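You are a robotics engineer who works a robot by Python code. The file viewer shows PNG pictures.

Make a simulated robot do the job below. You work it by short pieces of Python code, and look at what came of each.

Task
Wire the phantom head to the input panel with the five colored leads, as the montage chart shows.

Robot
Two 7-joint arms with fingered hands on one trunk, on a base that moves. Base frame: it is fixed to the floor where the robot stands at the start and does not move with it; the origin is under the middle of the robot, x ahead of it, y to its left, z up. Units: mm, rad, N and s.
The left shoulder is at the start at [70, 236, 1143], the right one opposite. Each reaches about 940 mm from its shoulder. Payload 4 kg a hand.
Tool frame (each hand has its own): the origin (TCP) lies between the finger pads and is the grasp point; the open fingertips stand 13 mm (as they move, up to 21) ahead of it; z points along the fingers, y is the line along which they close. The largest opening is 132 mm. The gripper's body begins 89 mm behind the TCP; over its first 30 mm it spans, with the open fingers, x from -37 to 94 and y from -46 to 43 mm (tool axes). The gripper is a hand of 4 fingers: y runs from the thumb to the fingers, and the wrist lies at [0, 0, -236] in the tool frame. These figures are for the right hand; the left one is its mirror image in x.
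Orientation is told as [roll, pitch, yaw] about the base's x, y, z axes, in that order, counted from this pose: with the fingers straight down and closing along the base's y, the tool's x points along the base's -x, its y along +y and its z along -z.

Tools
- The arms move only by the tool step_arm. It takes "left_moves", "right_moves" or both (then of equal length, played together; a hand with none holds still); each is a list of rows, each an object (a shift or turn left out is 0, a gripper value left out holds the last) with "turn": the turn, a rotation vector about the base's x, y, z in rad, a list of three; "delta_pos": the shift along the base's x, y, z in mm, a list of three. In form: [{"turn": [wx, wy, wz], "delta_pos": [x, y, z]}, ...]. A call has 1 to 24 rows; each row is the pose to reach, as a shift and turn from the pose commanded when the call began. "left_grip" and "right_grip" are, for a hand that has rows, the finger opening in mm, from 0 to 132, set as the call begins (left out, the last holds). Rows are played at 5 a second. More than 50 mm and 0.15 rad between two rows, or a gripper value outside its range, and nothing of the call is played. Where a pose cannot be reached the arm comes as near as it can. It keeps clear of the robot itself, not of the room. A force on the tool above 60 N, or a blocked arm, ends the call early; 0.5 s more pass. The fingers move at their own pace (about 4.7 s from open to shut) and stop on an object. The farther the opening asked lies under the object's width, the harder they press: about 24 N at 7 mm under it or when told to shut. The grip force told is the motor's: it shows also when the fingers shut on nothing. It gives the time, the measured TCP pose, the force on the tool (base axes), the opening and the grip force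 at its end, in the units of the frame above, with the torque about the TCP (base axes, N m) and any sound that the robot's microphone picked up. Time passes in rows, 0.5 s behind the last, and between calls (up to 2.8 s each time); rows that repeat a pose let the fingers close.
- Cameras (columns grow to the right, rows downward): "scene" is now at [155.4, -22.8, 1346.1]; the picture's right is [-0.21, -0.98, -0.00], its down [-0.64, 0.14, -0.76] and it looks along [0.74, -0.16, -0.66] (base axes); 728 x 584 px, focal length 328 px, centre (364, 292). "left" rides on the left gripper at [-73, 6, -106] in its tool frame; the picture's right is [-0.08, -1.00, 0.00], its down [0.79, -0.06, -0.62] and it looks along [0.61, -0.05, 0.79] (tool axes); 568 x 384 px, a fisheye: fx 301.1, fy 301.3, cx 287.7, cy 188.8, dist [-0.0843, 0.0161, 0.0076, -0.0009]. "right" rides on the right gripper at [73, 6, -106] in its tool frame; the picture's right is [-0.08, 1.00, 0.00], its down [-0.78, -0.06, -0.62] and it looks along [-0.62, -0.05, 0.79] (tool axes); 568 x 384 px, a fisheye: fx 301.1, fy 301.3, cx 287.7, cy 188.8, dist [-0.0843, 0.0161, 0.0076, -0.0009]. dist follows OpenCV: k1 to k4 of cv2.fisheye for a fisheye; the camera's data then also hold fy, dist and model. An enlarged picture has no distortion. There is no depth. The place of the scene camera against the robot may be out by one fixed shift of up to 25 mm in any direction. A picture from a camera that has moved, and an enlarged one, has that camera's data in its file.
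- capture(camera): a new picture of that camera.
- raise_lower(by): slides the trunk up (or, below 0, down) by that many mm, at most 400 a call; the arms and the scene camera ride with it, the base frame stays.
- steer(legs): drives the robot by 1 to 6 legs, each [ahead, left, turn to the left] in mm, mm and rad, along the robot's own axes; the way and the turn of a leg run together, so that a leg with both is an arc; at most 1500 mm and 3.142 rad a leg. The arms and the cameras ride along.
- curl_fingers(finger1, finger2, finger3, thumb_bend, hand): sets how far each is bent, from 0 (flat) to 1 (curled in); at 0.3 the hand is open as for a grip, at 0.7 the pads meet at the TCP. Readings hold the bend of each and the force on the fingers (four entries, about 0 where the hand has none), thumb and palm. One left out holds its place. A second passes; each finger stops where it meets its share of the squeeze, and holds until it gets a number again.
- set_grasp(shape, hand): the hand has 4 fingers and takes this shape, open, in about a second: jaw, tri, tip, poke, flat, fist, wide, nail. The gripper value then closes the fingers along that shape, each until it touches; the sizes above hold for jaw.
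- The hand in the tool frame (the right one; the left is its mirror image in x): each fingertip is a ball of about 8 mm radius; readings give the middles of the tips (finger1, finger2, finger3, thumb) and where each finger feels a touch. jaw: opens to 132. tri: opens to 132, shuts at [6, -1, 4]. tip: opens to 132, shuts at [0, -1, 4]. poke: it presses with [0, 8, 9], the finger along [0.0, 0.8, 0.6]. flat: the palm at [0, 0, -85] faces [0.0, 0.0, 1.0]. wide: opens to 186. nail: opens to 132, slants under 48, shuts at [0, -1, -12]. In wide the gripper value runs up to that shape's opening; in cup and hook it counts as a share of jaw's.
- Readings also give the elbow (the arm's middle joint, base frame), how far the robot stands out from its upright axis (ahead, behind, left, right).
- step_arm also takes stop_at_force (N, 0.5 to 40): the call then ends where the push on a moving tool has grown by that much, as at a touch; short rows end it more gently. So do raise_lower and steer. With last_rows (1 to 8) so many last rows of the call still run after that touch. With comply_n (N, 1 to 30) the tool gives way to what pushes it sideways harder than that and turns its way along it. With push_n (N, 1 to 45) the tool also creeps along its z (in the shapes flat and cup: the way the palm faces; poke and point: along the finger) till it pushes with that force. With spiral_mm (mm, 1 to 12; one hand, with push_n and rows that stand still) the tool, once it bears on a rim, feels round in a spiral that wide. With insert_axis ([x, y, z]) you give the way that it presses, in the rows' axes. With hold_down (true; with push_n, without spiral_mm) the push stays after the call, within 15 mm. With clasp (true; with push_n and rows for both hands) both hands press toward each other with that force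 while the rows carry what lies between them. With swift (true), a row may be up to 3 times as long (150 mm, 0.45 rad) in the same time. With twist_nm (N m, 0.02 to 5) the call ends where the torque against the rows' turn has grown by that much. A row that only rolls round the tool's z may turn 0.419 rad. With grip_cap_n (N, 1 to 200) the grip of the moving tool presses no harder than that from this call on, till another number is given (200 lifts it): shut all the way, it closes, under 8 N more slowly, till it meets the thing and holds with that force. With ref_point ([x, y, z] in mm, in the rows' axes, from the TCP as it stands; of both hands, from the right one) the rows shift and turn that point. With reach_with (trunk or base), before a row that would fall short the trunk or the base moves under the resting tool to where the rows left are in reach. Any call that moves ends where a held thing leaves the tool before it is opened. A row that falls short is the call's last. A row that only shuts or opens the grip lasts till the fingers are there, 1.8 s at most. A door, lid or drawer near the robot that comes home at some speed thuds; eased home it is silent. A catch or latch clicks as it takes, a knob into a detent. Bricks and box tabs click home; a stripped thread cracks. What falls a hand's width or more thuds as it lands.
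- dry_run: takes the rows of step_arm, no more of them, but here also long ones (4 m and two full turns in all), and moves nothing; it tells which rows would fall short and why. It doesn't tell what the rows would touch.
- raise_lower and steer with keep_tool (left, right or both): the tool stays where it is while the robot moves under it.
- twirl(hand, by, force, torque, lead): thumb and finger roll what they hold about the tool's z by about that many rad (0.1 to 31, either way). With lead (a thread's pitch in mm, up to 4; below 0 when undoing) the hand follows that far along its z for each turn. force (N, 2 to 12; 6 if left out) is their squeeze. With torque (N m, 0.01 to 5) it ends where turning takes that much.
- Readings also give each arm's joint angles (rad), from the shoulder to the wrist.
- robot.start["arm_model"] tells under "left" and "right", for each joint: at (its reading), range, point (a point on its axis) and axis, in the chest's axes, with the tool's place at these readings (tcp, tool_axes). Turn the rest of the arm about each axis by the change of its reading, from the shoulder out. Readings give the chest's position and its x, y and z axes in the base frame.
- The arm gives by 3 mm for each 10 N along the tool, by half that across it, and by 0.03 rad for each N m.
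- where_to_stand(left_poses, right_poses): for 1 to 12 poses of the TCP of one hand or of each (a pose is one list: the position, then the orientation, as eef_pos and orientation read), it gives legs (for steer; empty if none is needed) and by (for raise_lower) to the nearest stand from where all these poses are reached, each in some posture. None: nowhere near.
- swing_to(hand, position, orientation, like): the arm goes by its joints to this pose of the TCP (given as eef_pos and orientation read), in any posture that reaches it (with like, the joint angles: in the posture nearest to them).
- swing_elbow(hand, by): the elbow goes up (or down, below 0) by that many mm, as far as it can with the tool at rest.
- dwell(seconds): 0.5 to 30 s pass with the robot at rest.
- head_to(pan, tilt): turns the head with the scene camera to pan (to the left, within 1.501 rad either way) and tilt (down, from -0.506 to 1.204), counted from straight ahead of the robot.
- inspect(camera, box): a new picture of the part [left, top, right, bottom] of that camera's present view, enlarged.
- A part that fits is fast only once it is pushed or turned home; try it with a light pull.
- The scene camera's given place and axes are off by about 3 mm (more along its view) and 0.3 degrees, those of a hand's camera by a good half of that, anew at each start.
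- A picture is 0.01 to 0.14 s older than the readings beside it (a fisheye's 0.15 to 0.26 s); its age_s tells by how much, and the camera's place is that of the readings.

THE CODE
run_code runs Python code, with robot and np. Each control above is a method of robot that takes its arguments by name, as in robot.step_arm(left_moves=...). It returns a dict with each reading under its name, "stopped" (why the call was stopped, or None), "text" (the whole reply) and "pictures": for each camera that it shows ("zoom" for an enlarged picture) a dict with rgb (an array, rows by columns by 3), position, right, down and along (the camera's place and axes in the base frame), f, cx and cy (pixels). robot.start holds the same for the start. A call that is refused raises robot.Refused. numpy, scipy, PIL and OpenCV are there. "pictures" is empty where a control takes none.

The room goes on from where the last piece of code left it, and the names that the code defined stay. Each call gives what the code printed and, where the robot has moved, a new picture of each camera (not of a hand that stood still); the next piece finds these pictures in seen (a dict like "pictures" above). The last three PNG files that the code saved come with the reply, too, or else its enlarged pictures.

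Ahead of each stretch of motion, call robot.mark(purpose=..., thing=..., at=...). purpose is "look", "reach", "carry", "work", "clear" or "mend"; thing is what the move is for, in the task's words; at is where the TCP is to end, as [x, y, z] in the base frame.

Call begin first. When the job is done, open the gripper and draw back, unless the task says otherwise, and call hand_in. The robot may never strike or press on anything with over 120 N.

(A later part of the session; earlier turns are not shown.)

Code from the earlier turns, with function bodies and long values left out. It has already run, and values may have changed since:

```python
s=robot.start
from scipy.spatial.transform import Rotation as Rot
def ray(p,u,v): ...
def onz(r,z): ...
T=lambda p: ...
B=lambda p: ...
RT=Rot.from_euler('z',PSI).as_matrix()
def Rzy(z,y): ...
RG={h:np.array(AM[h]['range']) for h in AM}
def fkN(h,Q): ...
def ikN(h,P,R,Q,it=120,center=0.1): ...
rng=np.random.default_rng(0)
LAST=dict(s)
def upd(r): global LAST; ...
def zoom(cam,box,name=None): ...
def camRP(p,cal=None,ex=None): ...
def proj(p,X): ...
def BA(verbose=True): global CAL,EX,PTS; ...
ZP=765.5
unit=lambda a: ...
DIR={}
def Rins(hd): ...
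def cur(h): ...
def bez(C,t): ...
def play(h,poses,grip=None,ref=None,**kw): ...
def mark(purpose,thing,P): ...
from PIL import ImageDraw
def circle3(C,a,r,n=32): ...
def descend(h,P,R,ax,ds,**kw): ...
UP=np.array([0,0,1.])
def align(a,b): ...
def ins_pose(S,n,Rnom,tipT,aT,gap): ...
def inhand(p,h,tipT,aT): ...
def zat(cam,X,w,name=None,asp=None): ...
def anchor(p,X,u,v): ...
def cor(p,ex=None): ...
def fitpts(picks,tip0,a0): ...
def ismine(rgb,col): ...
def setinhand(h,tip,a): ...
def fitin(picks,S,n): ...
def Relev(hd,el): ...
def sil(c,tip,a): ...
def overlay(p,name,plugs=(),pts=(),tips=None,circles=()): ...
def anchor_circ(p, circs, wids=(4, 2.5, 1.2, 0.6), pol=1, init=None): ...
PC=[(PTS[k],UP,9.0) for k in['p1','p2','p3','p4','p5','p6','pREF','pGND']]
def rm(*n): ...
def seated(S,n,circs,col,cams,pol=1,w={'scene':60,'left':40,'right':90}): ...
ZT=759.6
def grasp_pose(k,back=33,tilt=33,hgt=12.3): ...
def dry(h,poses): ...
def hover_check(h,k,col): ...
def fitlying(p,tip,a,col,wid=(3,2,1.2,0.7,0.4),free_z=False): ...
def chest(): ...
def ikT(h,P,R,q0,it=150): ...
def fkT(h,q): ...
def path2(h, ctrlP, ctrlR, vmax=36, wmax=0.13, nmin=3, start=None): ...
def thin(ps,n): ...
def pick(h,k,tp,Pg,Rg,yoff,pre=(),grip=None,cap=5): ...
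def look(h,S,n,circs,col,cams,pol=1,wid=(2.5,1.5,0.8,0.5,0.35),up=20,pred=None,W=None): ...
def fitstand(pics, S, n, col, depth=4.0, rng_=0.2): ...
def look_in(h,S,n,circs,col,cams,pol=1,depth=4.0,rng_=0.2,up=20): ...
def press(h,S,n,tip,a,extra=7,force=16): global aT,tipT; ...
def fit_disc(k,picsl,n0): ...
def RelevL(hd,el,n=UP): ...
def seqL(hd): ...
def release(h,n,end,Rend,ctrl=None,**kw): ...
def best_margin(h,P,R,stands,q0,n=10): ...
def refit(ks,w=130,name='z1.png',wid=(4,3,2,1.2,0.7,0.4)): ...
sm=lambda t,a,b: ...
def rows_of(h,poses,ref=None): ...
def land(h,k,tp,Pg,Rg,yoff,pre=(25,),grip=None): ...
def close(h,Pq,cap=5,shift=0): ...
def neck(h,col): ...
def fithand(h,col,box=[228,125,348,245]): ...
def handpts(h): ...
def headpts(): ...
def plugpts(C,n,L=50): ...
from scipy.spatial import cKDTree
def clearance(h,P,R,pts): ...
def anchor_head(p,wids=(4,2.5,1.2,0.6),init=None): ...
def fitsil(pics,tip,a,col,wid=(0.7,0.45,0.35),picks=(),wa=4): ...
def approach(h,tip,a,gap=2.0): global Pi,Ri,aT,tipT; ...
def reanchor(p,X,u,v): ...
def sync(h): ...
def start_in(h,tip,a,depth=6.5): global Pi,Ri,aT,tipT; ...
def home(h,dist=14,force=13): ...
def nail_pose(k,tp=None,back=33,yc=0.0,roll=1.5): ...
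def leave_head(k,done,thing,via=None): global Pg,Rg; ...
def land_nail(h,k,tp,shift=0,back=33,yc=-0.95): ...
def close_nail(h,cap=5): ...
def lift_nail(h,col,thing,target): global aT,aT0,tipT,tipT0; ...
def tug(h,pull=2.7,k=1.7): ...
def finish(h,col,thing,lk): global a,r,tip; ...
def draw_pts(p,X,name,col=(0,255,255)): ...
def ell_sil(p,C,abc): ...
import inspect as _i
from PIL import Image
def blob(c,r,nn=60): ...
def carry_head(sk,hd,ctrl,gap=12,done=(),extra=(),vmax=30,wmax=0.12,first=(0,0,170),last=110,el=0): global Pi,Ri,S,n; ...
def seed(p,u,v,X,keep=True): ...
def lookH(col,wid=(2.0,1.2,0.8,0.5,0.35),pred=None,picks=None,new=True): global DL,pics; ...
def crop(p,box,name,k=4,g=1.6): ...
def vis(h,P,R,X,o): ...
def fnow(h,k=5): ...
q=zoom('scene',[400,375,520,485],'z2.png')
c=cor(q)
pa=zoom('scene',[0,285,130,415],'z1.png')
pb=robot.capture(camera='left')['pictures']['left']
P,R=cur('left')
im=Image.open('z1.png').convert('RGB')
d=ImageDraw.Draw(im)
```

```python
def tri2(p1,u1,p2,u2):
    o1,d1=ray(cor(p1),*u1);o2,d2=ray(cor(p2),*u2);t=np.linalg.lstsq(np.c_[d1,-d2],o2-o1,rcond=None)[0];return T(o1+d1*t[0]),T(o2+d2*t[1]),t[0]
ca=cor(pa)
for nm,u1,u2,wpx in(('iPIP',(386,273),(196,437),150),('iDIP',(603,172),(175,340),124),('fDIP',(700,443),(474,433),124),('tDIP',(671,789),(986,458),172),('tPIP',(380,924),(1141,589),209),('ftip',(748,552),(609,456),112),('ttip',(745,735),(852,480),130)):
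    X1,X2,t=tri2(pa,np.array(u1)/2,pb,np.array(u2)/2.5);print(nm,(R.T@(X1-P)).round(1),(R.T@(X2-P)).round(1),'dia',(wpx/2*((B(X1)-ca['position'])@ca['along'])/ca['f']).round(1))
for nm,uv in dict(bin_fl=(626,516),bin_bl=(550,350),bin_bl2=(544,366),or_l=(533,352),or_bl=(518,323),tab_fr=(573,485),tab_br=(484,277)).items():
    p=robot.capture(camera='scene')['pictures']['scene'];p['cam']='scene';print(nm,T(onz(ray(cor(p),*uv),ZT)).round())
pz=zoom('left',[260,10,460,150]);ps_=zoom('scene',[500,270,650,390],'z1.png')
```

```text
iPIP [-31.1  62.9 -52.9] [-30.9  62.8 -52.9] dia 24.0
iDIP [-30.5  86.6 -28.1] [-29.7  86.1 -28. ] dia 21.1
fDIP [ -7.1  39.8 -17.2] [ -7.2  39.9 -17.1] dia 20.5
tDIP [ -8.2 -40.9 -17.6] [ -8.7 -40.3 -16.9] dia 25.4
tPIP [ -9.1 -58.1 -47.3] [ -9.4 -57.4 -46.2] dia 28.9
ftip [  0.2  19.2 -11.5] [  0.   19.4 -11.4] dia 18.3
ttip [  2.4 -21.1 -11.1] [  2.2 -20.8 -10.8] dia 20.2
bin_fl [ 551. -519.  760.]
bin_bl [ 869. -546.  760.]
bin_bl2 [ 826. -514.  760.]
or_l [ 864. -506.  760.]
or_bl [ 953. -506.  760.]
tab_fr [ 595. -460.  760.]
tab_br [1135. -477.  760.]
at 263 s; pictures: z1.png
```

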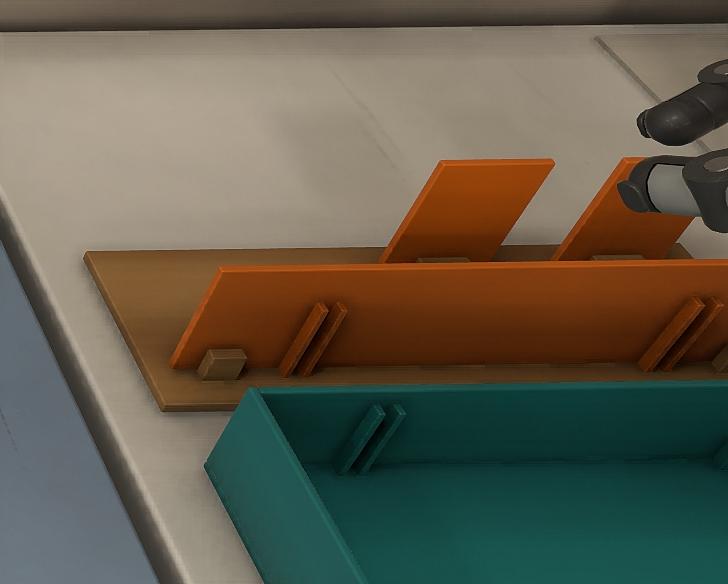

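```python
def handR(flat=True,opn=0):
    pts=[]
    def chain(js,rs,tag):
        for (a,ra),(b,rb) in zip(zip(js[:-1],rs[:-1]),zip(js[1:],rs[1:])):
            for t in np.linspace(0,1,13): pts.append(np.r_[np.array(a)*(1-t)+np.array(b)*t,ra*(1-t)+rb*t,tag])
    for x in(-23,23):
        chain([[x,31,-88],[x,62.8,-53],[x,86,-28],[x,102.5,-11.5]],[11,10,9,8],0)
        if not flat: chain([[x,31,-88],[x,59,-51],[x,71,-21],[x,79,3]],[11,10,9,8],0)
    chain([[0,31,-88],[0,52,-46],[0,34+opn*.7,-16],[0,10+opn,-11]],[11,10,9,8],1);chain([[0,-33,-85],[0,-57,-45],[0,-35-opn*.7,-17],[0,-12-opn,-13]],[13,11.5,10.5,9],2)
    for x in np.linspace(-38,38,9):
        for y in np.linspace(-44,41,18):
            for z in(-87,-100,-115,-136): pts.append([x,y,z,2,3])
    for z in(-160,-190,-236): pts.append([0,0,z,40,4])
    pts.append([73,6,-110,22,5]);pts.append([50,6,-110,12,5])
    return np.array(pts,float)
def boxd(W,lo,hi):
    q=np.maximum(np.array(lo)-W,W-np.array(hi));return np.linalg.norm(np.maximum(q,0),axis=1)+np.minimum(q.max(1),0)
def clP(P,R,H,ob=None):
    W=P+H[:,:3]@R.T;d=(boxd(W,[842,-257,700],[970,-59,809.6]) if ob is None else cKDTree(ob).query(W)[0])-H[:,3];i=d.argmin();return round(float(d[i]),1),int(H[i,4])
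def inh(e,back):
    e=np.radians(e);a=np.array([-np.cos(e),0,np.sin(e)]);return np.array([0,-1.5,-11.7])+4.6*np.array([np.sin(e),0,np.cos(e)])+a*back,a
HF,HCu=handR(),handR(False)
for sk,hds,obs in(('pREF',(40,50,55,60,65,70,75,80,90),['p6']),('p3',(-20,-10,-5,0,5,10,15,25),['p6','pREF']),('pGND',(10,20,30,40,50,60,75,90),['p6','pREF','p3'])):
    S=T(PTS[sk]);ob=np.vstack([plugpts(T(PTS[j]),UP,56) for j in obs]);print(sk,S,hds)
    for H,nm in((HF,'flat'),(HCu,'curl')):
      for e in(0,8,12,16,20):
        tT,aT_=inh(e,37);o=[]
        for hd in hds:
            Pi,Ri=ins_pose(S,UP,Relev(hd,e),tT,aT_,-14.5);o.append('%5.1f/%d/%3.0f'%(*clP(Pi,Ri,H),clP(Pi,Ri,H,ob)[0]))
        print(nm,'%2d'%e,' '.join(o))
```

```text
pREF [ 890.215 -182.115  809.581] (40, 50, 55, 60, 65, 70, 75, 80, 90)
flat  0 -10.0/0/ 30  -9.0/0/ 24 -11.5/0/ 21 -11.4/0/ 18 -11.2/0/ 15 -11.1/0/ 12 -10.9/0/  9 -10.9/0/  6 -10.5/0/  1
flat  8  -8.3/0/ 30  -2.1/0/ 24  -2.4/0/ 21  -3.1/0/ 18  -3.7/0/ 15  -4.2/0/ 12  -4.6/0/  9  -5.0/0/  6  -5.7/0/  1
flat 12  -8.1/0/ 30  -0.2/3/ 24   0.7/0/ 21   0.3/0/ 18  -0.4/0/ 15  -1.1/0/ 12  -1.7/0/  9  -2.3/0/  6  -3.4/0/  1
flat 16  -7.6/0/ 30   1.4/0/ 24   3.1/0/ 21   3.1/0/ 18   2.6/0/ 15   1.9/0/ 12   1.2/0/  9   0.4/0/  6  -1.1/0/  1
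flat 20  -6.4/0/ 30   2.9/0/ 24   5.0/0/ 21   5.5/0/ 18   5.3/0/ 15   4.7/0/ 12   3.9/0/  9   3.0/0/  6   1.0/0/  1
curl  0 -10.7/0/ 30 -10.4/0/ 24 -11.5/0/ 21 -11.4/0/ 18 -11.2/0/ 15 -11.1/0/ 12 -10.9/0/  9 -10.9/0/  6 -10.6/0/  1
curl  8 -10.3/0/ 30 -10.3/0/ 24 -10.3/0/ 21 -10.3/0/ 18 -10.3/0/ 15  -9.6/0/ 12  -8.6/0/  9  -8.4/0/  6  -8.6/0/  1
curl 12 -11.1/0/ 30 -11.1/0/ 24 -11.1/0/ 21 -11.1/0/ 18 -11.1/0/ 15  -9.2/0/ 12  -8.1/0/  9  -7.8/0/  6  -8.3/0/  1
curl 16 -11.7/0/ 30 -11.7/0/ 24 -11.7/0/ 21 -11.7/0/ 18 -11.3/0/ 15  -8.6/0/ 12  -7.5/0/  9  -7.2/0/  6  -7.9/0/  1
curl 20 -12.2/0/ 30 -12.2/0/ 24 -12.2/0/ 21 -12.2/0/ 18 -10.5/0/ 15  -8.1/0/ 12  -7.0/0/  9  -6.7/0/  6  -7.4/0/  1
p3 [ 948.393 -182.15   809.649] (-20, -10, -5, 0, 5, 10, 15, 25)
flat  0   0.8/3/ 20   0.5/3/ 15   1.7/3/ 12   1.5/0/  9  -2.1/0/  6  -5.5/3/  2 -10.7/3/ -2 -17.5/3/-10
flat  8   5.1/3/ 20   5.0/3/ 15   6.2/3/ 12   6.3/0/  9   3.6/3/  6  -1.1/3/  2  -6.3/3/ -2  -6.6/3/ -9
flat 12   6.8/3/ 20   6.8/3/ 14   7.9/3/ 12   9.4/3/  9   5.3/3/  6   0.8/3/  2  -1.0/3/ -2  -1.0/3/-10
flat 16  10.1/3/ 20  10.1/3/ 14  11.1/3/ 12  12.3/3/  9   8.9/3/  5   5.8/3/  2   4.8/3/ -3   4.8/3/-10
flat 20  13.9/2/ 20  13.9/2/ 14  13.9/2/ 12  13.9/2/  8  13.8/3/  5  11.5/3/  1  10.6/3/ -3   8.5/0/ -9
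curl  0   0.8/3/ 20   0.5/3/ 15   1.7/3/ 12   1.5/0/  9  -2.4/0/  6  -5.5/3/  2 -10.7/3/ -2 -17.5/3/-10
curl  8   5.1/3/ 20   5.0/3/ 15   6.2/3/ 12   6.3/0/  9   3.1/0/  6  -1.1/3/  2  -6.3/3/ -2  -6.6/3/ -9
curl 12   6.8/3/ 20   6.8/3/ 14   7.9/3/ 12   9.4/3/  9   5.3/3/  6   0.8/3/  2  -1.0/3/ -2  -1.0/3/-10
curl 16  10.1/3/ 20  10.1/3/ 14  11.1/3/ 12  12.3/3/  9   8.9/3/  5   5.8/3/  2   4.8/3/ -3   3.8/0/-10
curl 20  13.9/2/ 20  13.9/2/ 14  13.9/2/ 12  13.9/2/  8  13.8/3/  5  11.5/3/  1  10.6/3/ -3   7.3/0/ -9
pGND [ 890.234 -230.186  809.611] (10, 20, 30, 40, 50, 60, 75, 90)
flat  0   0.1/0/ 38  10.2/0/ 36  11.6/2/ 34  11.5/2/ 30  11.5/2/ 24  11.4/2/ 18  11.1/2/  9  10.6/2/  1
flat  8   2.4/0/ 38  12.5/0/ 36  12.7/2/ 34  12.7/2/ 30  12.7/2/ 24  12.7/2/ 18  12.7/2/  9  12.7/2/  1
flat 12   3.6/0/ 38  13.1/2/ 36  13.1/2/ 34  13.1/2/ 30  13.1/2/ 24  13.1/2/ 18  13.1/2/  9  13.1/2/  1
flat 16   4.9/0/ 38  13.5/2/ 36  13.5/2/ 34  13.5/2/ 30  13.5/2/ 24  13.5/2/ 18  13.5/2/  9  13.5/2/  1
flat 20   6.1/0/ 38  13.8/2/ 36  13.8/2/ 34  13.8/2/ 30  13.8/2/ 24  13.8/2/ 18  13.8/2/  9  13.8/2/  1
curl  0  -9.5/0/ 38  -8.9/0/ 36  -3.3/0/ 34   9.2/0/ 30  11.5/2/ 24  11.4/2/ 18  11.1/2/  9  10.6/2/  1
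curl  8  -9.7/0/ 38 -10.1/0/ 36  -0.4/0/ 34  11.8/0/ 30  12.7/2/ 24  12.7/2/ 18  12.7/2/  9  12.7/2/  1
curl 12 -10.0/0/ 38 -10.5/0/ 36   1.1/0/ 34  13.1/0/ 30  13.1/2/ 24  13.1/2/ 18  13.1/2/  9  13.1/2/  1
curl 16 -10.2/0/ 38 -10.3/0/ 36   2.7/0/ 34  13.5/2/ 30  13.5/2/ 24  13.5/2/ 18  13.5/2/  9  13.5/2/  1
curl 20 -10.4/0/ 38  -8.5/0/ 36   4.3/0/ 34  13.8/2/ 30  13.8/2/ 24  13.8/2/ 18  13.8/2/  9  13.8/2/  1
at 263 s; pictures: none, as the robot has not moved
```

```python
print({k:v for k,v in LAST.items() if k not in('pictures','text','arm_model') and not k.startswith('left_')});print(RG['right'])
def nail_pose2(k,tp=None,back=37,e=0,yc=-2.0,roll=1.5):
    a=DIR[k];y=np.cross([0,0,1],a);y=y*np.sign(y[0]);R=Rzy(-UP,y)
    R=Rot.from_rotvec(unit(np.cross(-UP,a))*np.radians(e)).as_matrix()@R;R=Rot.from_rotvec(unit(np.cross(y,UP))*np.radians(roll)).as_matrix()@R
    C=(T(PTS[k]) if tp is None else tp)-a*back;C[2]=ZT+9.9
    return C-R@np.array([0,yc,-12.0]),R
poses={'pickP':nail_pose2('pR',e=17,roll=3),'pickR':nail_pose2('rR',e=12,roll=2.5),'pickK':nail_pose2('kR'),
 'REF':ins_pose(T(PTS['pREF']),UP,Relev(58,17),*inh(17,37),-15),'3':ins_pose(T(PTS['p3']),UP,Relev(0,12),*inh(12,36),-15),'GND':ins_pose(T(PTS['pGND']),UP,Relev(50,0),*inh(0,34),-15)}
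cst,Mc=chest();print(cst,Mc);qR=LAST['right_joint angles']
stands=[[cst[0],cst[1],cst[2],0.19],[267,-139,1050,0.19],[300,-139,1141,0.19],[267,-250,1141,0.19],[267,-250,1050,0.19],[267,-139,1141,0.45],[267,-139,1050,0.45],[267,-139,1000,0.45],[267,-200,1050,0.45],[267,-139,1050,0.7]]
out=np.array([best_margin('right',*poses[k],stands,qR if k[0]=='p' else [1.0,0.8,-1.2,1.2,-0.3,0.8,2.6],n=24) for k in poses]).T
print(list(poses))
for s_,o in zip(stands,out): print(np.round(s_,2),o.round(2))
```

```text
{'stopped': None, 'time_s': 263.5, 'right_eef_pos': [662.1, -712.0, 984.7], 'right_orientation': [-0.001, 0.832, -2.461], 'right_force': [0.6, -0.6, -0.1], 'right_ft_torque': [0.0, 0.0, 0.0], 'right_width': 22.9, 'right_grasp_force': 0.1, 'right_shape': 'tip', 'right_bend': [0.01, 0.64, 0.01, 0.63], 'right_finger forces': [0.0, 0.0, 0.0, 0.1, 0.0, 0.0], 'right_fingertips': [[22.8, 102.3, -13.2], [0.1, 19.2, 5.4], [-23.2, 102.4, -12.3], [0.2, -21.6, 2.9]], 'right_joint angles': [1.911, 1.916, -1.573, 1.824, -1.251, 0.518, 2.539], 'right_elbow': [216.2, -762.2, 1112.1], 'trunk travel left (down, up)': [-623.0, 317.0], 'robot x, y, heading': [232.1, -189.5, 0.001], 'stands out': [625.0, 288.0, 643.0, 688.0], 'chest position': [234.7, -187.8, 1143.1], 'chest axes': [[1.0, -0.0059, -0.0018], [0.0059, 1.0, 0.0002], [0.0018, -0.0002, 1.0]], 'head pan, tilt': [-0.209, 0.712], "right joints allow a turn about the tool's z of": [0.349, -5.76], 'right_touch': [None, [-1.3, 4.6, 1.7], None, [-1.1, -5.8, 1.5]], 'stopped in row 8 (right hand)': "the force on the tool changed by as much as was asked; the commanded pose now lies on the row's line, as far along as the tool got", 'right_mean force': [0.22, -0.17, 0.02], 'stopped in row 17 (right hand)': "the force on the tool changed by as much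 as was asked; the commanded pose now lies on the row's line, as far along as the tool got", 'heard': 'snap', 'stopped in row 11 (right hand)': "the force on the tool changed by as much as was asked; the commanded pose now lies on the row's line, as far along as the tool got", 'stopped in row 4 (right hand)': 'the held thing left the tool; the commanded pose is now the measured one', 'stopped in row 15 (right hand)': "the force on the tool changed by as much as was asked; the commanded pose now lies on the row's line, as far along as the tool got", "left joints allow a turn about the tool's z of": [5.585, -0.349], 'stopped in row 13 (left hand)': "the force on the tool changed by as much as was asked; the commanded pose now lies on the row's line, as far along as the tool got", 'stopped in row 7 (left hand)': 'the held thing left the tool; the commanded pose is now the measured one', 'stopped in row 16 (left hand)': "the force on the tool changed by as much as was asked; the commanded pose now lies on the row's line, as far along as the tool got", 'stopped in row 12 (left hand)': "the force on the tool changed by as much as was asked; the commanded pose now lies on the row's line, as far along as the tool got", 'stopped in row 14 (left hand)': "the force on the tool changed by as much as was asked; the commanded pose now lies on the row's line, as far along as the tool got", 'stopped in row 11 (left hand)': "the force on the tool changed by as much as was asked; the commanded pose now lies on the row's line, as far along as the tool got"}
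[[-1.152  2.967]
 [-0.401  2.566]
 [-2.566  2.566]
 [ 0.035  2.513]
 [-1.466  1.466]
 [-2.007  2.007]
 [-3.002  3.002]]
[ 266.465 -139.102 1143.1  ] [[ 0.982 -0.187  0.002]
 [ 0.187  0.982  0.   ]
 [-0.002  0.     1.   ]]
['pickP', 'pickR', 'pickK', 'REF', '3', 'GND']
[ 266.47 -139.1  1143.1     0.19] [-0.71 -1.67 -0.97  0.45  0.57  0.63]
[ 267.   -139.   1050.      0.19] [-0.78 -1.8  -1.32  0.28  0.69  0.42]
[ 300.   -139.   1141.      0.19] [-1.08 -2.01 -1.38  0.36  0.73  0.55]
[ 267.   -250.   1141.      0.19] [-1.15 -2.29 -1.61  0.55  0.57  0.66]
[ 267.   -250.   1050.      0.19] [-1.23 -2.44 -1.9   0.39  0.68  0.46]
[ 267.   -139.   1141.      0.45] [-1.05 -1.83 -1.24  0.31  0.74  0.52]
[ 267.   -139.   1050.      0.45] [-1.11 -2.02 -1.61  0.12  0.57  0.31]
[ 267.   -139.   1000.      0.45] [-1.03 -1.91 -1.88  0.05  0.46  0.22]
[ 267.   -200.   1050.      0.45] [-1.49 -2.47 -2.25  0.16  0.65  0.29]
[ 267.  -139.  1050.     0.7] [-1.11 -4.13 -1.6   0.03  0.06  0.26]
at 263 s; pictures: none, as the robot has not moved
```

```python
import itertools,time
stands=[[u,v,z,th] for u,v,z,th in itertools.product((200,267),(-139,-30,80,180),(1143,1230,1310),(0.19,0,-0.2,-0.4))]
t0=time.time()
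out=np.array([best_margin('right',*poses[k],stands,[1.7,1.0,-2.0,1.5,-1.2,0.1,2.0] if k[0]=='p' else [1.0,0.8,-1.2,1.2,-0.3,0.8,2.6],n=6) for k in poses]).T
print(list(poses),time.time()-t0)
for i in np.argsort(-out.min(1))[:22]: print(np.round(stands[i],2),out[i].round(2))
```

```text
['pickP', 'pickR', 'pickK', 'REF', '3', 'GND'] 0.8472645282745361
[ 267.     80.   1143.      0.19] [0.07 0.03 0.14 0.22 0.16 0.44]
[ 267   80 1143    0] [ 0.09  0.13  0.24  0.44 -0.26  0.49]
[ 267.    -30.   1230.      0.19] [ 0.11 -0.3   0.24  0.58  0.09  0.5 ]
[ 267.     80.   1230.      0.19] [ 0.24  0.24  0.31  0.57 -0.32  0.52]
[ 200.    -30.   1143.      0.19] [ 0.12 -0.15  0.18  0.49 -0.33  0.39]
[ 267  -30 1230    0] [ 0.15 -0.11  0.26  0.61 -0.34  0.73]
[ 267.   -30.  1143.    -0.2] [ 0.14 -0.15  0.16  0.61 -0.36  0.67]
[ 267.    180.   1143.      0.19] [ 0.08  0.    0.22  0.06 -0.44  0.03]
[ 267  -30 1143    0] [ 0.08 -0.5   0.1   0.49  0.13  0.54]
[ 267.    -30.   1310.      0.19] [ 0.23  0.03  0.43  0.68 -0.5   0.45]
[ 200.     80.   1143.      0.19] [ 0.05  0.12  0.16  0.34 -0.56  0.29]
[ 267.   -139.   1310.      0.19] [ 0.03 -0.57  0.12  0.87 -0.3   0.68]
[ 200.    -30.   1230.      0.19] [ 0.23  0.06  0.34  0.46 -0.58  0.44]
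[ 200.   -139.   1230.      0.19] [ 0.09 -0.6   0.06  0.84 -0.48  0.69]
[ 200  -30 1143    0] [ 0.15  0.02  0.22  0.47 -0.61  0.69]
[ 200 -139 1143    0] [ 0.1  -0.65 -0.02  0.6  -0.45  0.6 ]
[ 267.    -30.   1143.      0.19] [ 0.02 -0.66  0.05  0.42  0.47  0.58]
[ 267 -139 1310    0] [ 0.14 -0.24  0.19  0.86 -0.67  0.71]
[ 267.    80.  1143.    -0.2] [ 0.26  0.11  0.31  0.6  -0.67  0.72]
[ 267   80 1230    0] [ 0.24  0.23  0.41  0.58 -0.68  0.78]
[ 267  180 1143    0] [ 0.17  0.16  0.16  0.33 -0.71  0.41]
[ 267.  -139.  1230.    -0.2] [ 0.12 -0.49  0.08  0.8  -0.71  0.83]
at 263 s; pictures: none, as the robot has not moved
```

```python
def sols(h,P,R,st,n=150,top=3):
    st=np.array(st,float);Rb=Rot.from_euler('z',st[3]).as_matrix().T
    Q=rng.uniform(RG[h][:,0],RG[h][:,1],(n,7));Q,e1,e2,pts=ikN(h,Rb@(P-st[:3]),Rb@R,Q,it=60,center=0.05)
    mg=np.minimum(Q-RG[h][:,0],RG[h][:,1]-Q);mg[:,3]=np.minimum(mg[:,3],Q[:,3]-0.3);m=mg.min(1)-e1/100-e2*3
    return [(round(m[i],2),Q[i].round(2),(st[:3]+Rb.T@pts[i,3]).round()) for i in np.argsort(-m)[:top]]
for st in ([267,-139,1143,0.19],[267,-139,1330,0.19],[267,30,1190,0.19],[300,80,1200,0.19]):
    print(st)
    for k in poses: print('  ',k,sols('right',*poses[k],st,top=1))
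def ori_of(R):
    R0=np.diag([-1.,1,-1]);return Rot.from_matrix(RT@R@R0.T).as_euler('xyz')
print(ori_of(cur('right')[1]),LAST['right_orientation'])
r=robot.where_to_stand(right_poses=[list(B(P).round(1))+list(ori_of(R).round(3)) for P,R in poses.values()]);print(r['text'][:400])
```

```text
[267, -139, 1143, 0.19]
   pickP [(np.float64(0.04), array([ 2.04,  0.33, -2.53,  2.04, -0.99,  0.09, -2.96]), array([ 699., -391., 1272.]))]
   pickR [(np.float64(0.26), array([ 1.9 ,  0.59, -2.28,  2.17, -1.2 , -0.01, -2.74]), array([ 696., -473., 1221.]))]
   pickK [(np.float64(0.08), array([ 1.92,  0.68, -2.32,  2.43, -1.02, -0.22, -2.92]), array([ 684., -501., 1222.]))]
   REF [(np.float64(0.46), array([-0.1 ,  0.1 ,  0.07,  2.06, -0.54, -0.6 ,  1.88]), array([ 382., -394.,  797.]))]
   3 [(np.float64(0.73), array([ 1.06,  0.77, -1.32,  1.04, -0.58,  0.98,  2.27]), array([ 654., -527., 1019.]))]
   GND [(np.float64(0.64), array([-0.15,  0.26,  0.16,  1.87, -0.61,  0.01,  1.9 ]), array([ 375., -452.,  808.]))]
[267, -139, 1330, 0.19]
   pickP [(np.float64(0.24), array([ 0.03,  0.28, -0.4 ,  1.7 , -0.  , -1.76,  0.64]), array([ 433., -430.,  995.]))]
   pickR [(np.float64(0.23), array([-0.12,  0.22, -0.27,  1.83, -0.  , -1.78,  0.79]), array([ 379., -425.,  989.]))]
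   pickK [(np.float64(0.38), array([-0.37,  0.09, -0.18,  2.03,  0.1 , -1.63,  0.29]), array([ 286., -399.,  997.]))]
   REF [(np.float64(0.92), array([ 0.03,  0.53, -0.63,  1.55,  0.15, -0.08,  2.08]), array([ 441., -508., 1023.]))]
   3 [(np.float64(-0.2), array([ 0.87,  0.02,  1.53,  0.38, -0.01, -1.69, -0.66]), array([ 646., -345., 1110.]))]
   GND [(np.float64(0.86), array([-0.01,  0.46, -0.4 ,  1.27, -0.07,  0.53,  1.96]), array([ 430., -493., 1014.]))]
[267, 30, 1190, 0.19]
   pickP [(np.float64(0.09), array([ 1.62,  1.06, -2.09,  1.98, -1.38, -0.33,  2.77]), array([ 623., -435., 1185.]))]
   pickR [(np.float64(0.07), array([ 1.91, -0.25,  2.5 ,  2.17,  0.48, -0.08, -2.74]), array([ 688.,  -60., 1283.]))]
   pickK [(np.float64(0.18), array([ 0.85,  1.46, -1.3 ,  2.33, -1.27, -0.38,  2.57]), array([ 498., -512., 1152.]))]
   REF [(np.float64(0.63), array([-0.19,  0.31,  0.41,  1.89, -0.81, -0.23,  2.03]), array([ 366., -312.,  865.]))]
   3 [(np.float64(0.35), array([ 1.07,  0.81, -1.68,  0.65, -0.03,  1.47,  2.56]), array([ 644., -372., 1063.]))]
   GND [(np.float64(0.86), array([-0.28,  0.7 ,  0.13,  1.61, -0.38,  0.49,  2.14]), array([ 377., -418.,  929.]))]
[300, 80, 1200, 0.19]
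   pickP [(np.float64(0.13), array([ 1.62,  1.23, -2.14,  2.05, -1.33, -0.41,  2.65]), array([ 608., -424., 1191.]))]
   pickR [(np.float64(0.16), array([ 1.72, -0.24,  2.26,  2.19,  0.72, -0.21, -2.83]), array([ 734.,  -14., 1232.]))]
   pickK [(np.float64(0.18), array([ 1.56, -0.16,  2.12,  2.34,  1.17, -0.4 ,  2.81]), array([ 745.,  -43., 1183.]))]
   REF [(np.float64(0.62), array([-0.33,  0.4 ,  0.48,  1.89, -0.8 , -0.08,  2.07]), array([ 364., -300.,  895.]))]
   3 [(np.float64(0.4), array([ 1.01,  0.92, -1.67,  0.7 ,  0.  ,  1.52,  2.54]), array([ 654., -352., 1074.]))]
   GND [(np.float64(0.79), array([-0.36,  0.63,  0.34,  1.56, -0.61,  0.57,  2.02]), array([ 383., -360.,  933.]))]
[-0.001  0.832 -2.461] [-0.001, 0.832, -2.461]
solution.py:74: UserWarning: Gimbal lock detected. Setting third angle to zero since it is not possible to uniquely determine all angles.
legs: [[75.0, 0.0, 0.0], [0.0, 0.0, 0.262]]
by: 100.0
at 263 s; pictures: scene
```

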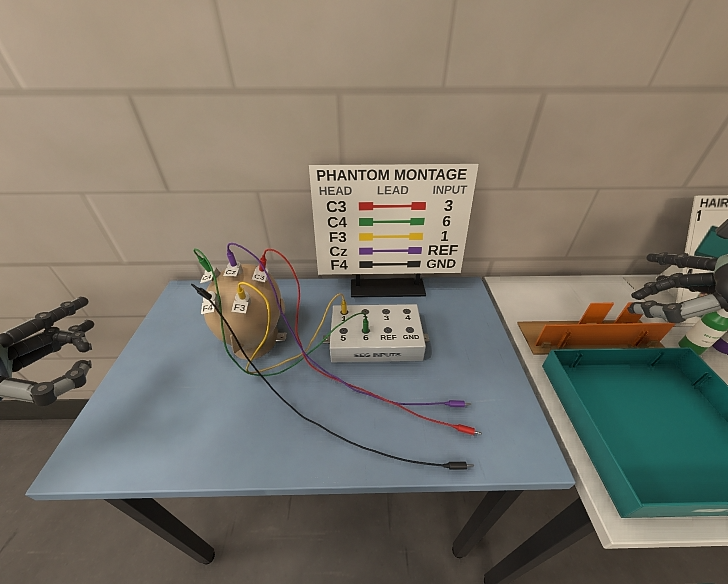

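```python
stands=[[u,v,z,th] for u,v,z,th in itertools.product((267,305,340),(-220,-139,-60),(1200,1240,1280,1320),(0.19,0.35,0.5,0.65))]
seeds={'p':[0,0.28,-0.4,1.7,0,-1.7,0.64],'R':[0.03,0.53,-0.63,1.55,0.15,-0.08,2.08],'G':[0.03,0.53,-0.63,1.55,0.15,-0.08,2.08],'3':[0.9,0.6,-1.2,0.9,-0.3,1.1,2.2]}
out=np.array([best_margin('right',*poses[k],stands,seeds[k[0]],n=6) for k in poses]).T
print(list(poses))
for u in (267,305,340):
  for i in [i for i in np.argsort(-out.min(1)) if stands[i][0]==u][:8]: print(np.round(stands[i],2),out[i].round(2))
print(s['text'][:1500] if isinstance(s,dict) and 'text' in s else robot.start['text'][:1500])
```

```text
['pickP', 'pickR', 'pickK', 'REF', '3', 'GND']
[ 267.   -139.   1320.      0.65] [0.27 0.28 0.3  0.66 0.34 0.62]
[ 267.    -60.   1280.      0.65] [0.24 0.24 0.21 0.41 0.38 0.42]
[ 267.  -139.  1320.     0.5] [0.24 0.25 0.33 0.78 0.21 0.79]
[ 267.   -60.  1280.     0.5] [0.21 0.2  0.22 0.57 0.3  0.6 ]
[ 267.   -220.   1320.      0.65] [0.19 0.21 0.32 0.76 0.42 0.72]
[ 267.  -220.  1320.     0.5] [0.17 0.18 0.38 0.81 0.27 0.89]
[ 267.   -139.   1280.      0.65] [0.16 0.18 0.17 0.61 0.53 0.56]
[ 267.  -139.  1280.     0.5] [0.13 0.13 0.21 0.65 0.42 0.72]
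[ 305.  -139.  1320.     0.5] [0.24 0.27 0.27 0.72 0.45 0.71]
[ 305.   -139.   1320.      0.35] [0.21 0.23 0.34 0.77 0.31 0.87]
[ 305.   -220.   1320.      0.65] [0.19 0.23 0.29 0.69 0.61 0.7 ]
[ 305.    -60.   1280.      0.35] [0.19 0.19 0.19 0.63 0.38 0.71]
[ 305.    -60.   1320.      0.35] [0.29 0.3  0.22 0.76 0.18 0.77]
[ 305.   -60.  1320.     0.5] [0.33 0.35 0.17 0.6  0.33 0.62]
[ 305.   -60.  1280.     0.5] [0.22 0.24 0.16 0.58 0.52 0.53]
[ 305.  -220.  1320.     0.5] [0.16 0.19 0.33 0.75 0.5  0.84]
[ 340.    -60.   1320.      0.19] [0.27 0.28 0.3  0.75 0.24 0.89]
[ 340.  -139.  1320.     0.5] [0.25 0.3  0.23 0.66 0.62 0.68]
[ 340.   -139.   1320.      0.35] [0.22 0.25 0.27 0.71 0.51 0.8 ]
[ 340.   -139.   1320.      0.19] [0.2  0.22 0.35 0.77 0.32 0.96]
[ 340.   -220.   1320.      0.65] [0.19 0.26 0.26 0.65 0.74 0.63]
[ 340.    -60.   1280.      0.19] [0.17 0.17 0.19 0.62 0.44 0.82]
[ 340.    -60.   1320.      0.35] [0.31 0.33 0.16 0.7  0.41 0.71]
[ 340.  -220.  1320.     0.5] [0.16 0.21 0.29 0.69 0.65 0.79]
time_s: 0.0
left_eef_pos: [483.1, 41.5, 1072.1]
left_orientation: [0.003, 0.003, 0.001]
left_force: [-0.1, -0.8, 0.4]
left_ft_torque: [0.04, -0.01, 0.02]
left_width: 131.9
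left_grasp_force: 0.1
left_shape: jaw
left_bend: [0.3, 0.3, 0.3, 0.3]
left_finger forces: [0.0, 0.0, 0.0, 0.1, 0.0, 0.0]
left_fingertips: [[-22.0, 74.3, 4.8], [-0.7, 74.2, 5.2], [22.9, 73.8, 5.5], [-0.5, -76.0, 4.3]]
left_joint angles: [2.325, 0.253, -1.831, 1.663, -1.461, 0.716, -1.789]
left_elbow: [326.8, 294.9, 1373.3]
right_eef_pos: [458.5, -322.1, 1060.5]
right_orientation: [0.0, 0.004, -0.001]
right_force: [0.0, 0.4, -0.4]
right_ft_torque: [-0.03, -0.02, -0.01]
right_width: 131.8
right_grasp_force: 0.0
right_shape: jaw
right_bend: [0.3, 0.3, 0.3, 0.3]
right_finger forces: [0.0, 0.0, 0.0, 0.1, 0.1, 0.0]
right_fingertips: [[22.3, 74.2, 4.7], [-0.6, 74.1, 4.2], [-22.8, 74.9, 5.6], [-0.3, -75.3, 3.7]]
right_joint angles: [-0.314, 2.449, 0.543, 1.962, -1.237, 0.766, 0.916]
right_elbow: [183.7, -445.7, 1398.2]
trunk travel left (down, up): [-622.0, 318.0]
robot x, y, heading: [-1.6, 0.4, -0.001]
stands out: [584.0, 288.0, 360.0, 530.0]
chest position: [3.4, -0.3, 1143.0]
chest axes: [[1.0, 0.0, -0.0031], [0.0, 1.0, 0.001], [0.0031, -0.001, 1.0]]
head pan, tilt: [-0.209, 0.712]
at 263 s; pictures: none, as the robot has not moved
```

```python
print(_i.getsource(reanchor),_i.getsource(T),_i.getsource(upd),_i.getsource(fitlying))
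mark('reach','purple lead, panel-end plug',poses['pickP'][0])
r=upd(robot.raise_lower(by=180));print(r['stopped'],chest()[0])
r=upd(robot.steer(legs=[[26,0,0.33]]));print(r['stopped'],chest())
r=upd(robot.head_to(pan=-0.54,tilt=0.85));print(cur('right'),cur('left')[0])
```

```text
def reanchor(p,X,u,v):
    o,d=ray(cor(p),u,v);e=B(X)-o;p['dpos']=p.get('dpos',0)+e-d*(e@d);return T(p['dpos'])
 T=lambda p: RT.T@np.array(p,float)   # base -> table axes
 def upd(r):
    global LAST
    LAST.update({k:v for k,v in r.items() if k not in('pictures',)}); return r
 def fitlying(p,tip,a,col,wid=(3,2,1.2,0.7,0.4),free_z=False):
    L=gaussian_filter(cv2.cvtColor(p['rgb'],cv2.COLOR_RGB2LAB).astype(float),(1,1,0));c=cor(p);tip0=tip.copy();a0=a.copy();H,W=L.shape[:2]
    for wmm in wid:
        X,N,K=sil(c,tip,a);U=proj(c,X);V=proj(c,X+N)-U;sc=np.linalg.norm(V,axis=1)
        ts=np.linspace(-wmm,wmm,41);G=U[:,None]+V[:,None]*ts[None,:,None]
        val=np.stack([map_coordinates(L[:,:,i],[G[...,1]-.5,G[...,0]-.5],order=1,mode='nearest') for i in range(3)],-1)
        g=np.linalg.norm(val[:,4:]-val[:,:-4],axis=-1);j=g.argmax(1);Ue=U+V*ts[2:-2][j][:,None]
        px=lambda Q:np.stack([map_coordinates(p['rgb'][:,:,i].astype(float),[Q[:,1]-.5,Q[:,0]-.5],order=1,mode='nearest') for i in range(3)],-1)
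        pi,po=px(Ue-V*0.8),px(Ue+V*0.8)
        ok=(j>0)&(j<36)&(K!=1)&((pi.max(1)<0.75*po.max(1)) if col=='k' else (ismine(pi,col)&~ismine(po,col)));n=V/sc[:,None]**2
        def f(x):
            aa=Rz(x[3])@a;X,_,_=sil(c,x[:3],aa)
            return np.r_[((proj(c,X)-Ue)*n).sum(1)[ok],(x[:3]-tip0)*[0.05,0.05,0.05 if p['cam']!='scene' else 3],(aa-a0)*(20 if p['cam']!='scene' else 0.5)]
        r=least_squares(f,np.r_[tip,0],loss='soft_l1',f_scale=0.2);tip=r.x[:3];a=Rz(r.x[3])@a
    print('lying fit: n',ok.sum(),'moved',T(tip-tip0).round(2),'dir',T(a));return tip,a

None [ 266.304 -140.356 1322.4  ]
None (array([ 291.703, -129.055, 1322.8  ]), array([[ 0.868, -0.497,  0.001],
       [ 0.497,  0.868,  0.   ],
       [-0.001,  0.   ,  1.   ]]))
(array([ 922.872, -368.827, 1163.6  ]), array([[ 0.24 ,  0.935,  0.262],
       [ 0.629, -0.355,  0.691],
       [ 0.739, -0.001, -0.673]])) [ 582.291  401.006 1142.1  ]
at 269 s; pictures: scene, right, left
```

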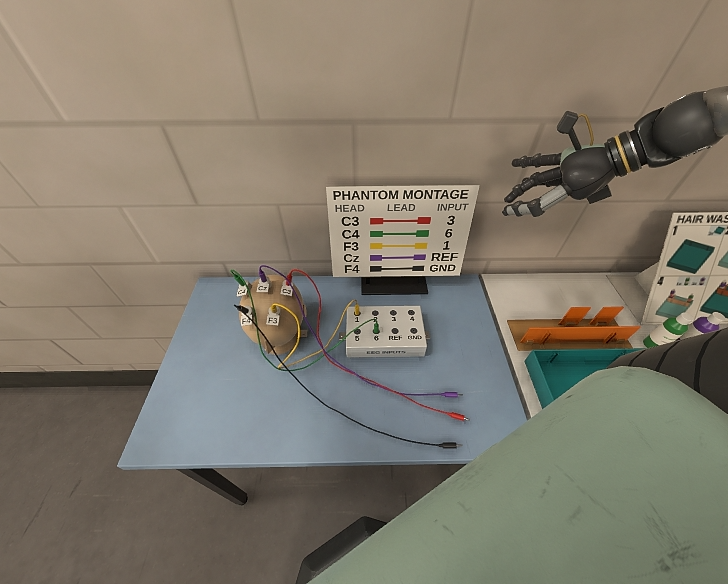

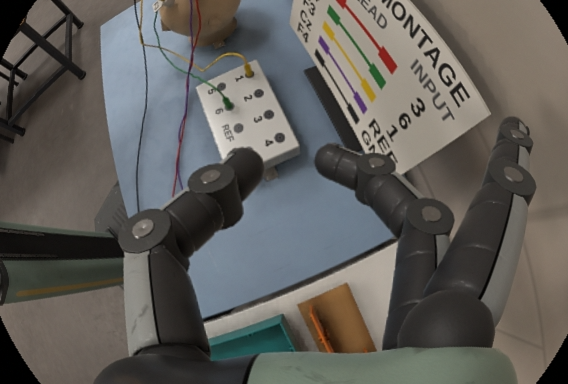

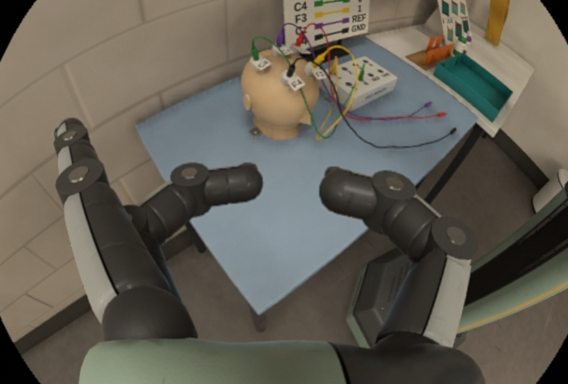

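```python
sync('right');Cp=T(PTS['pREF'])+[29,24,0]
p=zat('scene',Cp,90);anchor_circ(p,PC,wids=(6,4,2.5,1.2,0.6));overlay(p,'z1.png',circles=PC);DS=p['dpos'].copy()
p=zat('right',Cp,130);anchor_circ(p,PC,wids=(6,4,2.5,1.2,0.6));overlay(p,'z2.png',circles=PC)
refit(['pR','rR','kR'],w=110,name='z3.png')
Pg,Rg=nail_pose2('pR',e=17,roll=3);Pp=Pg+UP*28;P,R=cur('right')
qB=ikT('right',Pp,Rg,[0,0.28,-0.4,1.7,0,-1.7,0.64]);print(qB)
ps=path2('right',[Pp+UP*150,Pp],[Rg,Rg],vmax=30,wmax=0.11);print(len(ps));rr=dry('right',ps);print(rr['text'][:700])
q0=np.array(LAST['right_joint angles']);q1=ikT('right',Pg+UP*90,Rg,qB[0])
print(q1)
for t in np.linspace(0,1,9):
    X,M,pts=fkT('right',q0*(1-t)+q1[0]*t);print(X.round(),M[:,2].round(2),pts[3].round())
```

```text
scene anchor [ 1.32  0.06 -1.49] inliers 417 of 480
right anchor [ 1.72 -1.67  1.27] inliers 334 of 480
lying fit: n 79 moved [ 0.24 -0.71 -0.  ] dir [-0.048 -0.999  0.   ]
pR [ 736.5 -333.8  765.5] [-0.048 -0.999  0.   ]
lying fit: n 79 moved [ 0.04 -0.69 -0.  ] dir [-0.303 -0.953  0.   ]
rR [ 678.2 -337.3  765.5] [-0.303 -0.953  0.   ]
lying fit: n 77 moved [-0.34 -0.56 -0.  ] dir [-0.01 -1.    0.  ]
kR [ 625.3 -308.7  765.5] [-0.01 -1.    0.  ]
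(array([-0.378,  0.332, -0.018,  2.066,  0.166, -1.821,  0.532]), np.float64(3.639754730461873e-13), np.float64(3.635325879364879e-16))
18
right hand would fall short: row 12, 13, 14, 15, 16, 17, 18 (row 12: joint 5, 7 at its end (1 is at the shoulder); short by 19.0 mm and 0.052 rad; another posture of the arm reaches the last pose; with reach_with the robot looks for a place from which the rows are in reach)
right hand would fall short: row 12, 13, 14, 15, 16, 17, 18 (row 12: joint 5, 7 at its end (1 is at the shoulder); short by 19.0 mm and 0.052 rad; another posture of the arm reaches the last pose; with reach_with the robot looks for a place from which the rows are in reach)
right fingertips at the last pose, as now bent (base frame): [[776.0, -437.0, 795.0], [690.0, -443.0, 781.0], [765.0, -479.0, 808.0], [651.0, -433.0, 780.0]]
(array([-0.359,  0.336,  0.034,  2.216,  0.143, -1.994,  0.507]), np.float64(9.845568954283847e-14), np.float64(6.815694028613482e-16))
[ 921. -368. 1166.] [ 0.27  0.69 -0.67] [ 562. -633. 1294.]
[ 995. -311. 1169.] [ 0.43  0.53 -0.73] [ 620. -612. 1329.]
[1041. -212. 1166.] [ 0.56  0.5  -0.66] [ 679. -575. 1325.]
[1050. -111. 1155.] [ 0.66  0.53 -0.53] [ 721. -534. 1286.]
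[1037.  -48. 1136.] [ 0.75  0.52 -0.42] [ 734. -496. 1219.]
[1018.  -45. 1097.] [ 0.82  0.38 -0.42] [ 711. -468. 1141.]
[ 982. -103. 1022.] [ 0.8   0.14 -0.59] [ 650. -451. 1069.]
[ 895. -200.  924.] [ 0.54 -0.13 -0.83] [ 559. -444. 1020.]
[ 741. -300.  848.] [ 0.04 -0.29 -0.96] [ 449. -442. 1006.]
at 269 s; pictures: scene, z1.png, z2.png, z3.png
```

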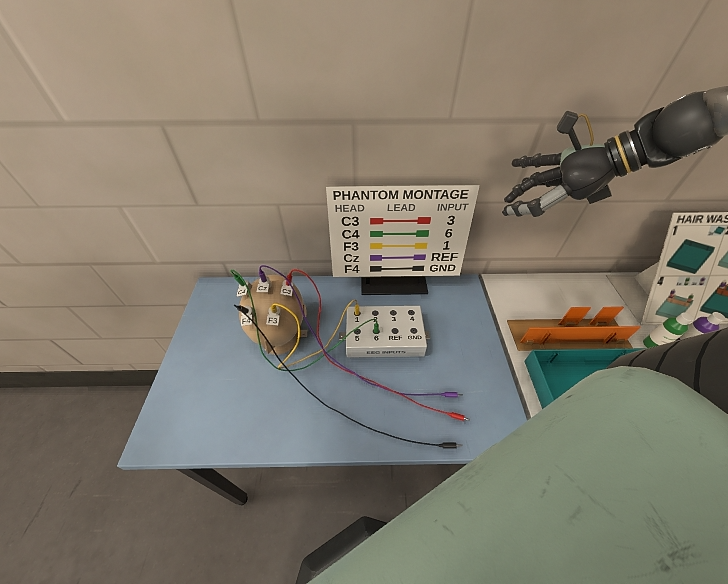

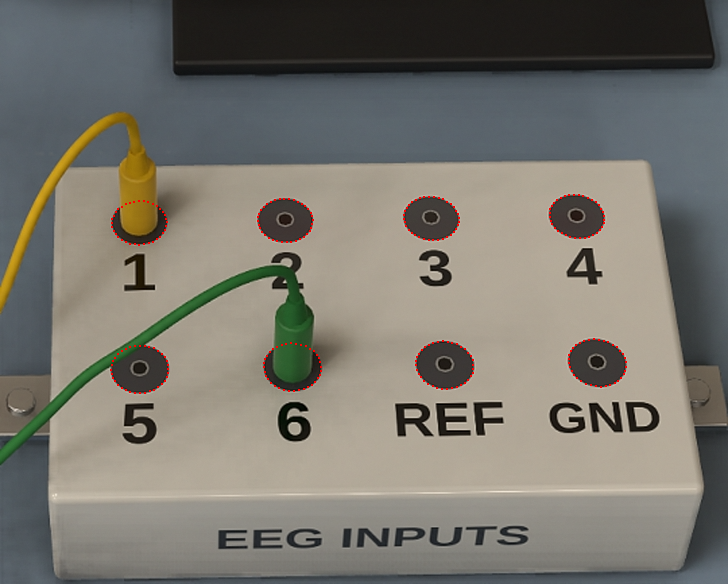

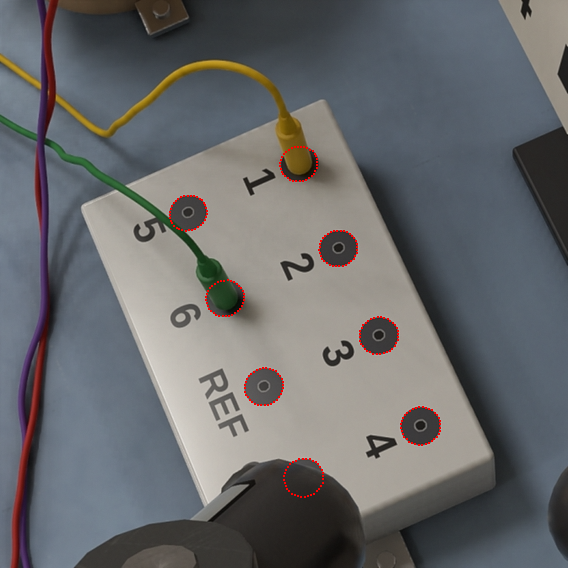

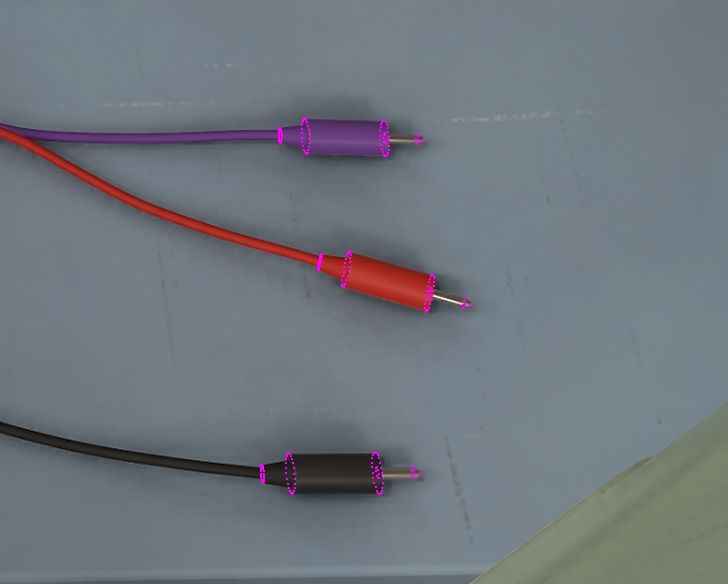

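```python
def nullpath(h,P,R,q,steps=60,ds=0.08):
    c,M=chest();Pl=M.T@(P-c);Rl=M.T@R;out=[];q=np.array(q,float);prev=None
    for i in range(steps):
        p,Rt,pts,axs=fkN(h,q[None]);J=np.concatenate([np.cross(axs,p[:,None]-pts)/300,axs],2).transpose(0,2,1)[0]
        nv=np.linalg.svd(J)[2][-1]
        if prev is None: nv*=-np.sign(fkN(h,(q+nv*0.01)[None])[2][0,3,2]-pts[0,3,2])
        else: nv*=np.sign(nv@prev)
        prev=nv;out.append((q.copy(),c+M@pts[0,3]));q=ikN(h,Pl,Rl,(q+nv*ds)[None],it=4,center=0)[0][0]
    return out
for q_,e_ in nullpath('right',P,R,q0)[::5]: print(q_.round(2),e_.round())
print(T(LAST['right_elbow']))
```

```text
[ 1.92  1.92 -1.57  1.82 -1.25  0.52  2.54] [ 562. -633. 1294.]
[ 2.22  1.92 -1.76  1.79 -1.41  0.45  2.49] [ 575. -625. 1265.]
[ 2.42  1.93 -1.87  1.77 -1.47  0.4   2.47] [ 584. -618. 1247.]
[ 2.43  1.93 -1.88  1.77 -1.47  0.4   2.47] [ 585. -617. 1246.]
[ 2.43  1.93 -1.88  1.77 -1.47  0.4   2.47] [ 585. -617. 1246.]
[ 2.43  1.93 -1.88  1.77 -1.47  0.4   2.47] [ 585. -617. 1246.]
[ 2.43  1.93 -1.88  1.77 -1.47  0.4   2.47] [ 585. -617. 1246.]
[ 2.43  1.93 -1.88  1.77 -1.47  0.4   2.47] [ 585. -617. 1246.]
[ 2.43  1.93 -1.88  1.77 -1.47  0.4   2.47] [ 585. -617. 1246.]
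[ 2.43  1.93 -1.88  1.77 -1.47  0.4   2.47] [ 585. -617. 1246.]
[ 2.43  1.93 -1.88  1.77 -1.47  0.4   2.47] [ 585. -617. 1246.]
[ 2.43  1.93 -1.88  1.77 -1.47  0.4   2.47] [ 585. -617. 1246.]
[ 558.883 -634.88  1294.6  ]
at 269 s; pictures: none, as the robot has not moved
```

```python
def track(h,ps,q,center=0.0):
    c,M=chest();q=np.array(q,float);out=[]
    for P_,R_ in ps:
        Q,e1,e2,_=ikN(h,M.T@(P_-c),M.T@R_,q[None],it=14,center=center);q=Q[0];out.append((q.copy(),e1[0],e2[0]))
    return out
c_,M_=chest();res=[]
qe=ikT('right',Pg+UP*70,Rg,qB[0])[0]
def jcost(qa,qb):
    Q=qa+(qb-qa)*np.linspace(0,1,15)[:,None];p_,Rt,pts,_=fkN('right',Q);X=c_+p_@M_.T
    rr=Rot.from_matrix(Rt);return np.linalg.norm(np.diff(X,axis=0),axis=1).sum(),(rr[1:]*rr[:-1].inv()).magnitude().sum(),X
from scipy.optimize import minimize
def cost(qm):
    a=jcost(q0,qm);b=jcost(qm,qe);return a[0]+b[0]+150*(a[1]+b[1])
o=minimize(cost,(q0+qe)/2,method='L-BFGS-B',bounds=[(l+0.1,u-0.1) for l,u in RG['right']]);qm=o.x;print(qm.round(2),o.fun,jcost(q0,qm)[:2],jcost(qm,qe)[:2])
for qa,qb in((q0,qm),(qm,qe)):
    for t in np.linspace(0,1,6):
        X,M,pts=fkT('right',qa*(1-t)+qb*t);print(X.round(),M[:,2].round(2),M[:,1].round(2),pts[3].round())
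for hd,el,Pm in((60,30,[850,-290,950]),(90,30,[850,-290,950]),(70,50,[830,-300,900]),(40,40,[800,-300,880]),(0,60,[750,-330,860])):
    Rm=Relev(hd,el);ps=path2('right',[np.array(Pm,float)],[Rm]);ps+=path2('right',[Pp+UP*40,Pp],[Rg],start=ps[-1]);print(hd,el,len(ps));dry('right',thin(ps,24))
```

```text
[-0.51  1.44  0.03  2.36 -1.16 -1.19  2.83] 828.9042609351088 (np.float64(270.45996357386844), np.float64(1.2520220163032274)) (np.float64(226.29563690600435), np.float64(0.9623023867316797))
[ 921. -368. 1166.] [ 0.27  0.69 -0.67] [ 0.93 -0.36  0.  ] [ 562. -633. 1294.]
[ 940. -386. 1113.] [ 0.33  0.35 -0.88] [ 0.91 -0.36  0.2 ] [ 589. -625. 1341.]
[ 950. -380. 1063.] [ 0.4   0.08 -0.91] [ 0.9  -0.25  0.37] [ 627. -607. 1356.]
[ 941. -361. 1012.] [ 0.49 -0.06 -0.87] [ 0.86 -0.13  0.5 ] [ 657. -590. 1338.]
[ 912. -350.  970.] [ 0.59 -0.12 -0.8 ] [ 0.8  -0.07  0.6 ] [ 664. -585. 1302.]
[ 870. -367.  950.] [ 0.68 -0.2  -0.71] [ 0.71 -0.08  0.7 ] [ 643. -595. 1270.]
[ 870. -367.  950.] [ 0.68 -0.2  -0.71] [ 0.71 -0.08  0.7 ] [ 643. -595. 1270.]
[ 881. -341.  940.] [ 0.71 -0.2  -0.67] [ 0.68 -0.05  0.73] [ 605. -596. 1204.]
[ 880. -338.  927.] [ 0.68 -0.28 -0.67] [ 0.7  -0.03  0.72] [ 565. -580. 1142.]
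[ 858. -343.  902.] [ 0.55 -0.38 -0.74] [ 0.79 -0.03  0.61] [ 525. -547. 1086.]
[ 810. -336.  865.] [ 0.33 -0.4  -0.86] [ 0.92 -0.06  0.38] [ 485. -501. 1040.]
[ 741. -300.  828.] [ 0.04 -0.29 -0.96] [ 1.   -0.05  0.05] [ 447. -443. 1006.]
60 30 25
right hand would fall short: row 22, 23, 24 (row 22: joint 5, 7 at its end (1 is at the shoulder); short by 5.0 mm and 0.105 rad; another posture of the arm reaches the last pose; with reach_with the robot looks for a place from which the rows are in reach)
90 30 29
right hand would fall short: row 9, 21, 22, 23, 24 (row 9: joint 5 at its end (1 is at the shoulder); short by 14.0 mm and 0.07 rad; another posture of the arm reaches the last pose; with reach_with the robot looks for a place from which the rows are in reach)
70 50 25
right hand would fall short: row 10, 11, 12, 13, 14, 15, 16, 17, 18, 19, 20, 21, 22, 23, 24 (row 10: joint 3, 7 at its end (1 is at the shoulder); short by 8.0 mm and 0.035 rad; another posture of the arm reaches the last pose; with reach_with the robot looks for a place from which the rows are in reach)
40 40 24
right hand would fall short: row 23, 24 (row 23: joint 5, 7 at its end (1 is at the shoulder); short by 5.0 mm and 0.087 rad; another posture of the arm reaches the last pose; with reach_with the robot looks for a place from which the rows are in reach)
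0 60 21
right hand would fall short: row 21 (row 21: joint 5, 7 at its end (1 is at the shoulder); short by 5.0 mm and 0.07 rad; another posture of the arm reaches the last pose; with reach_with the robot looks for a place from which the rows are in reach)
at 269 s; pictures: scene
```

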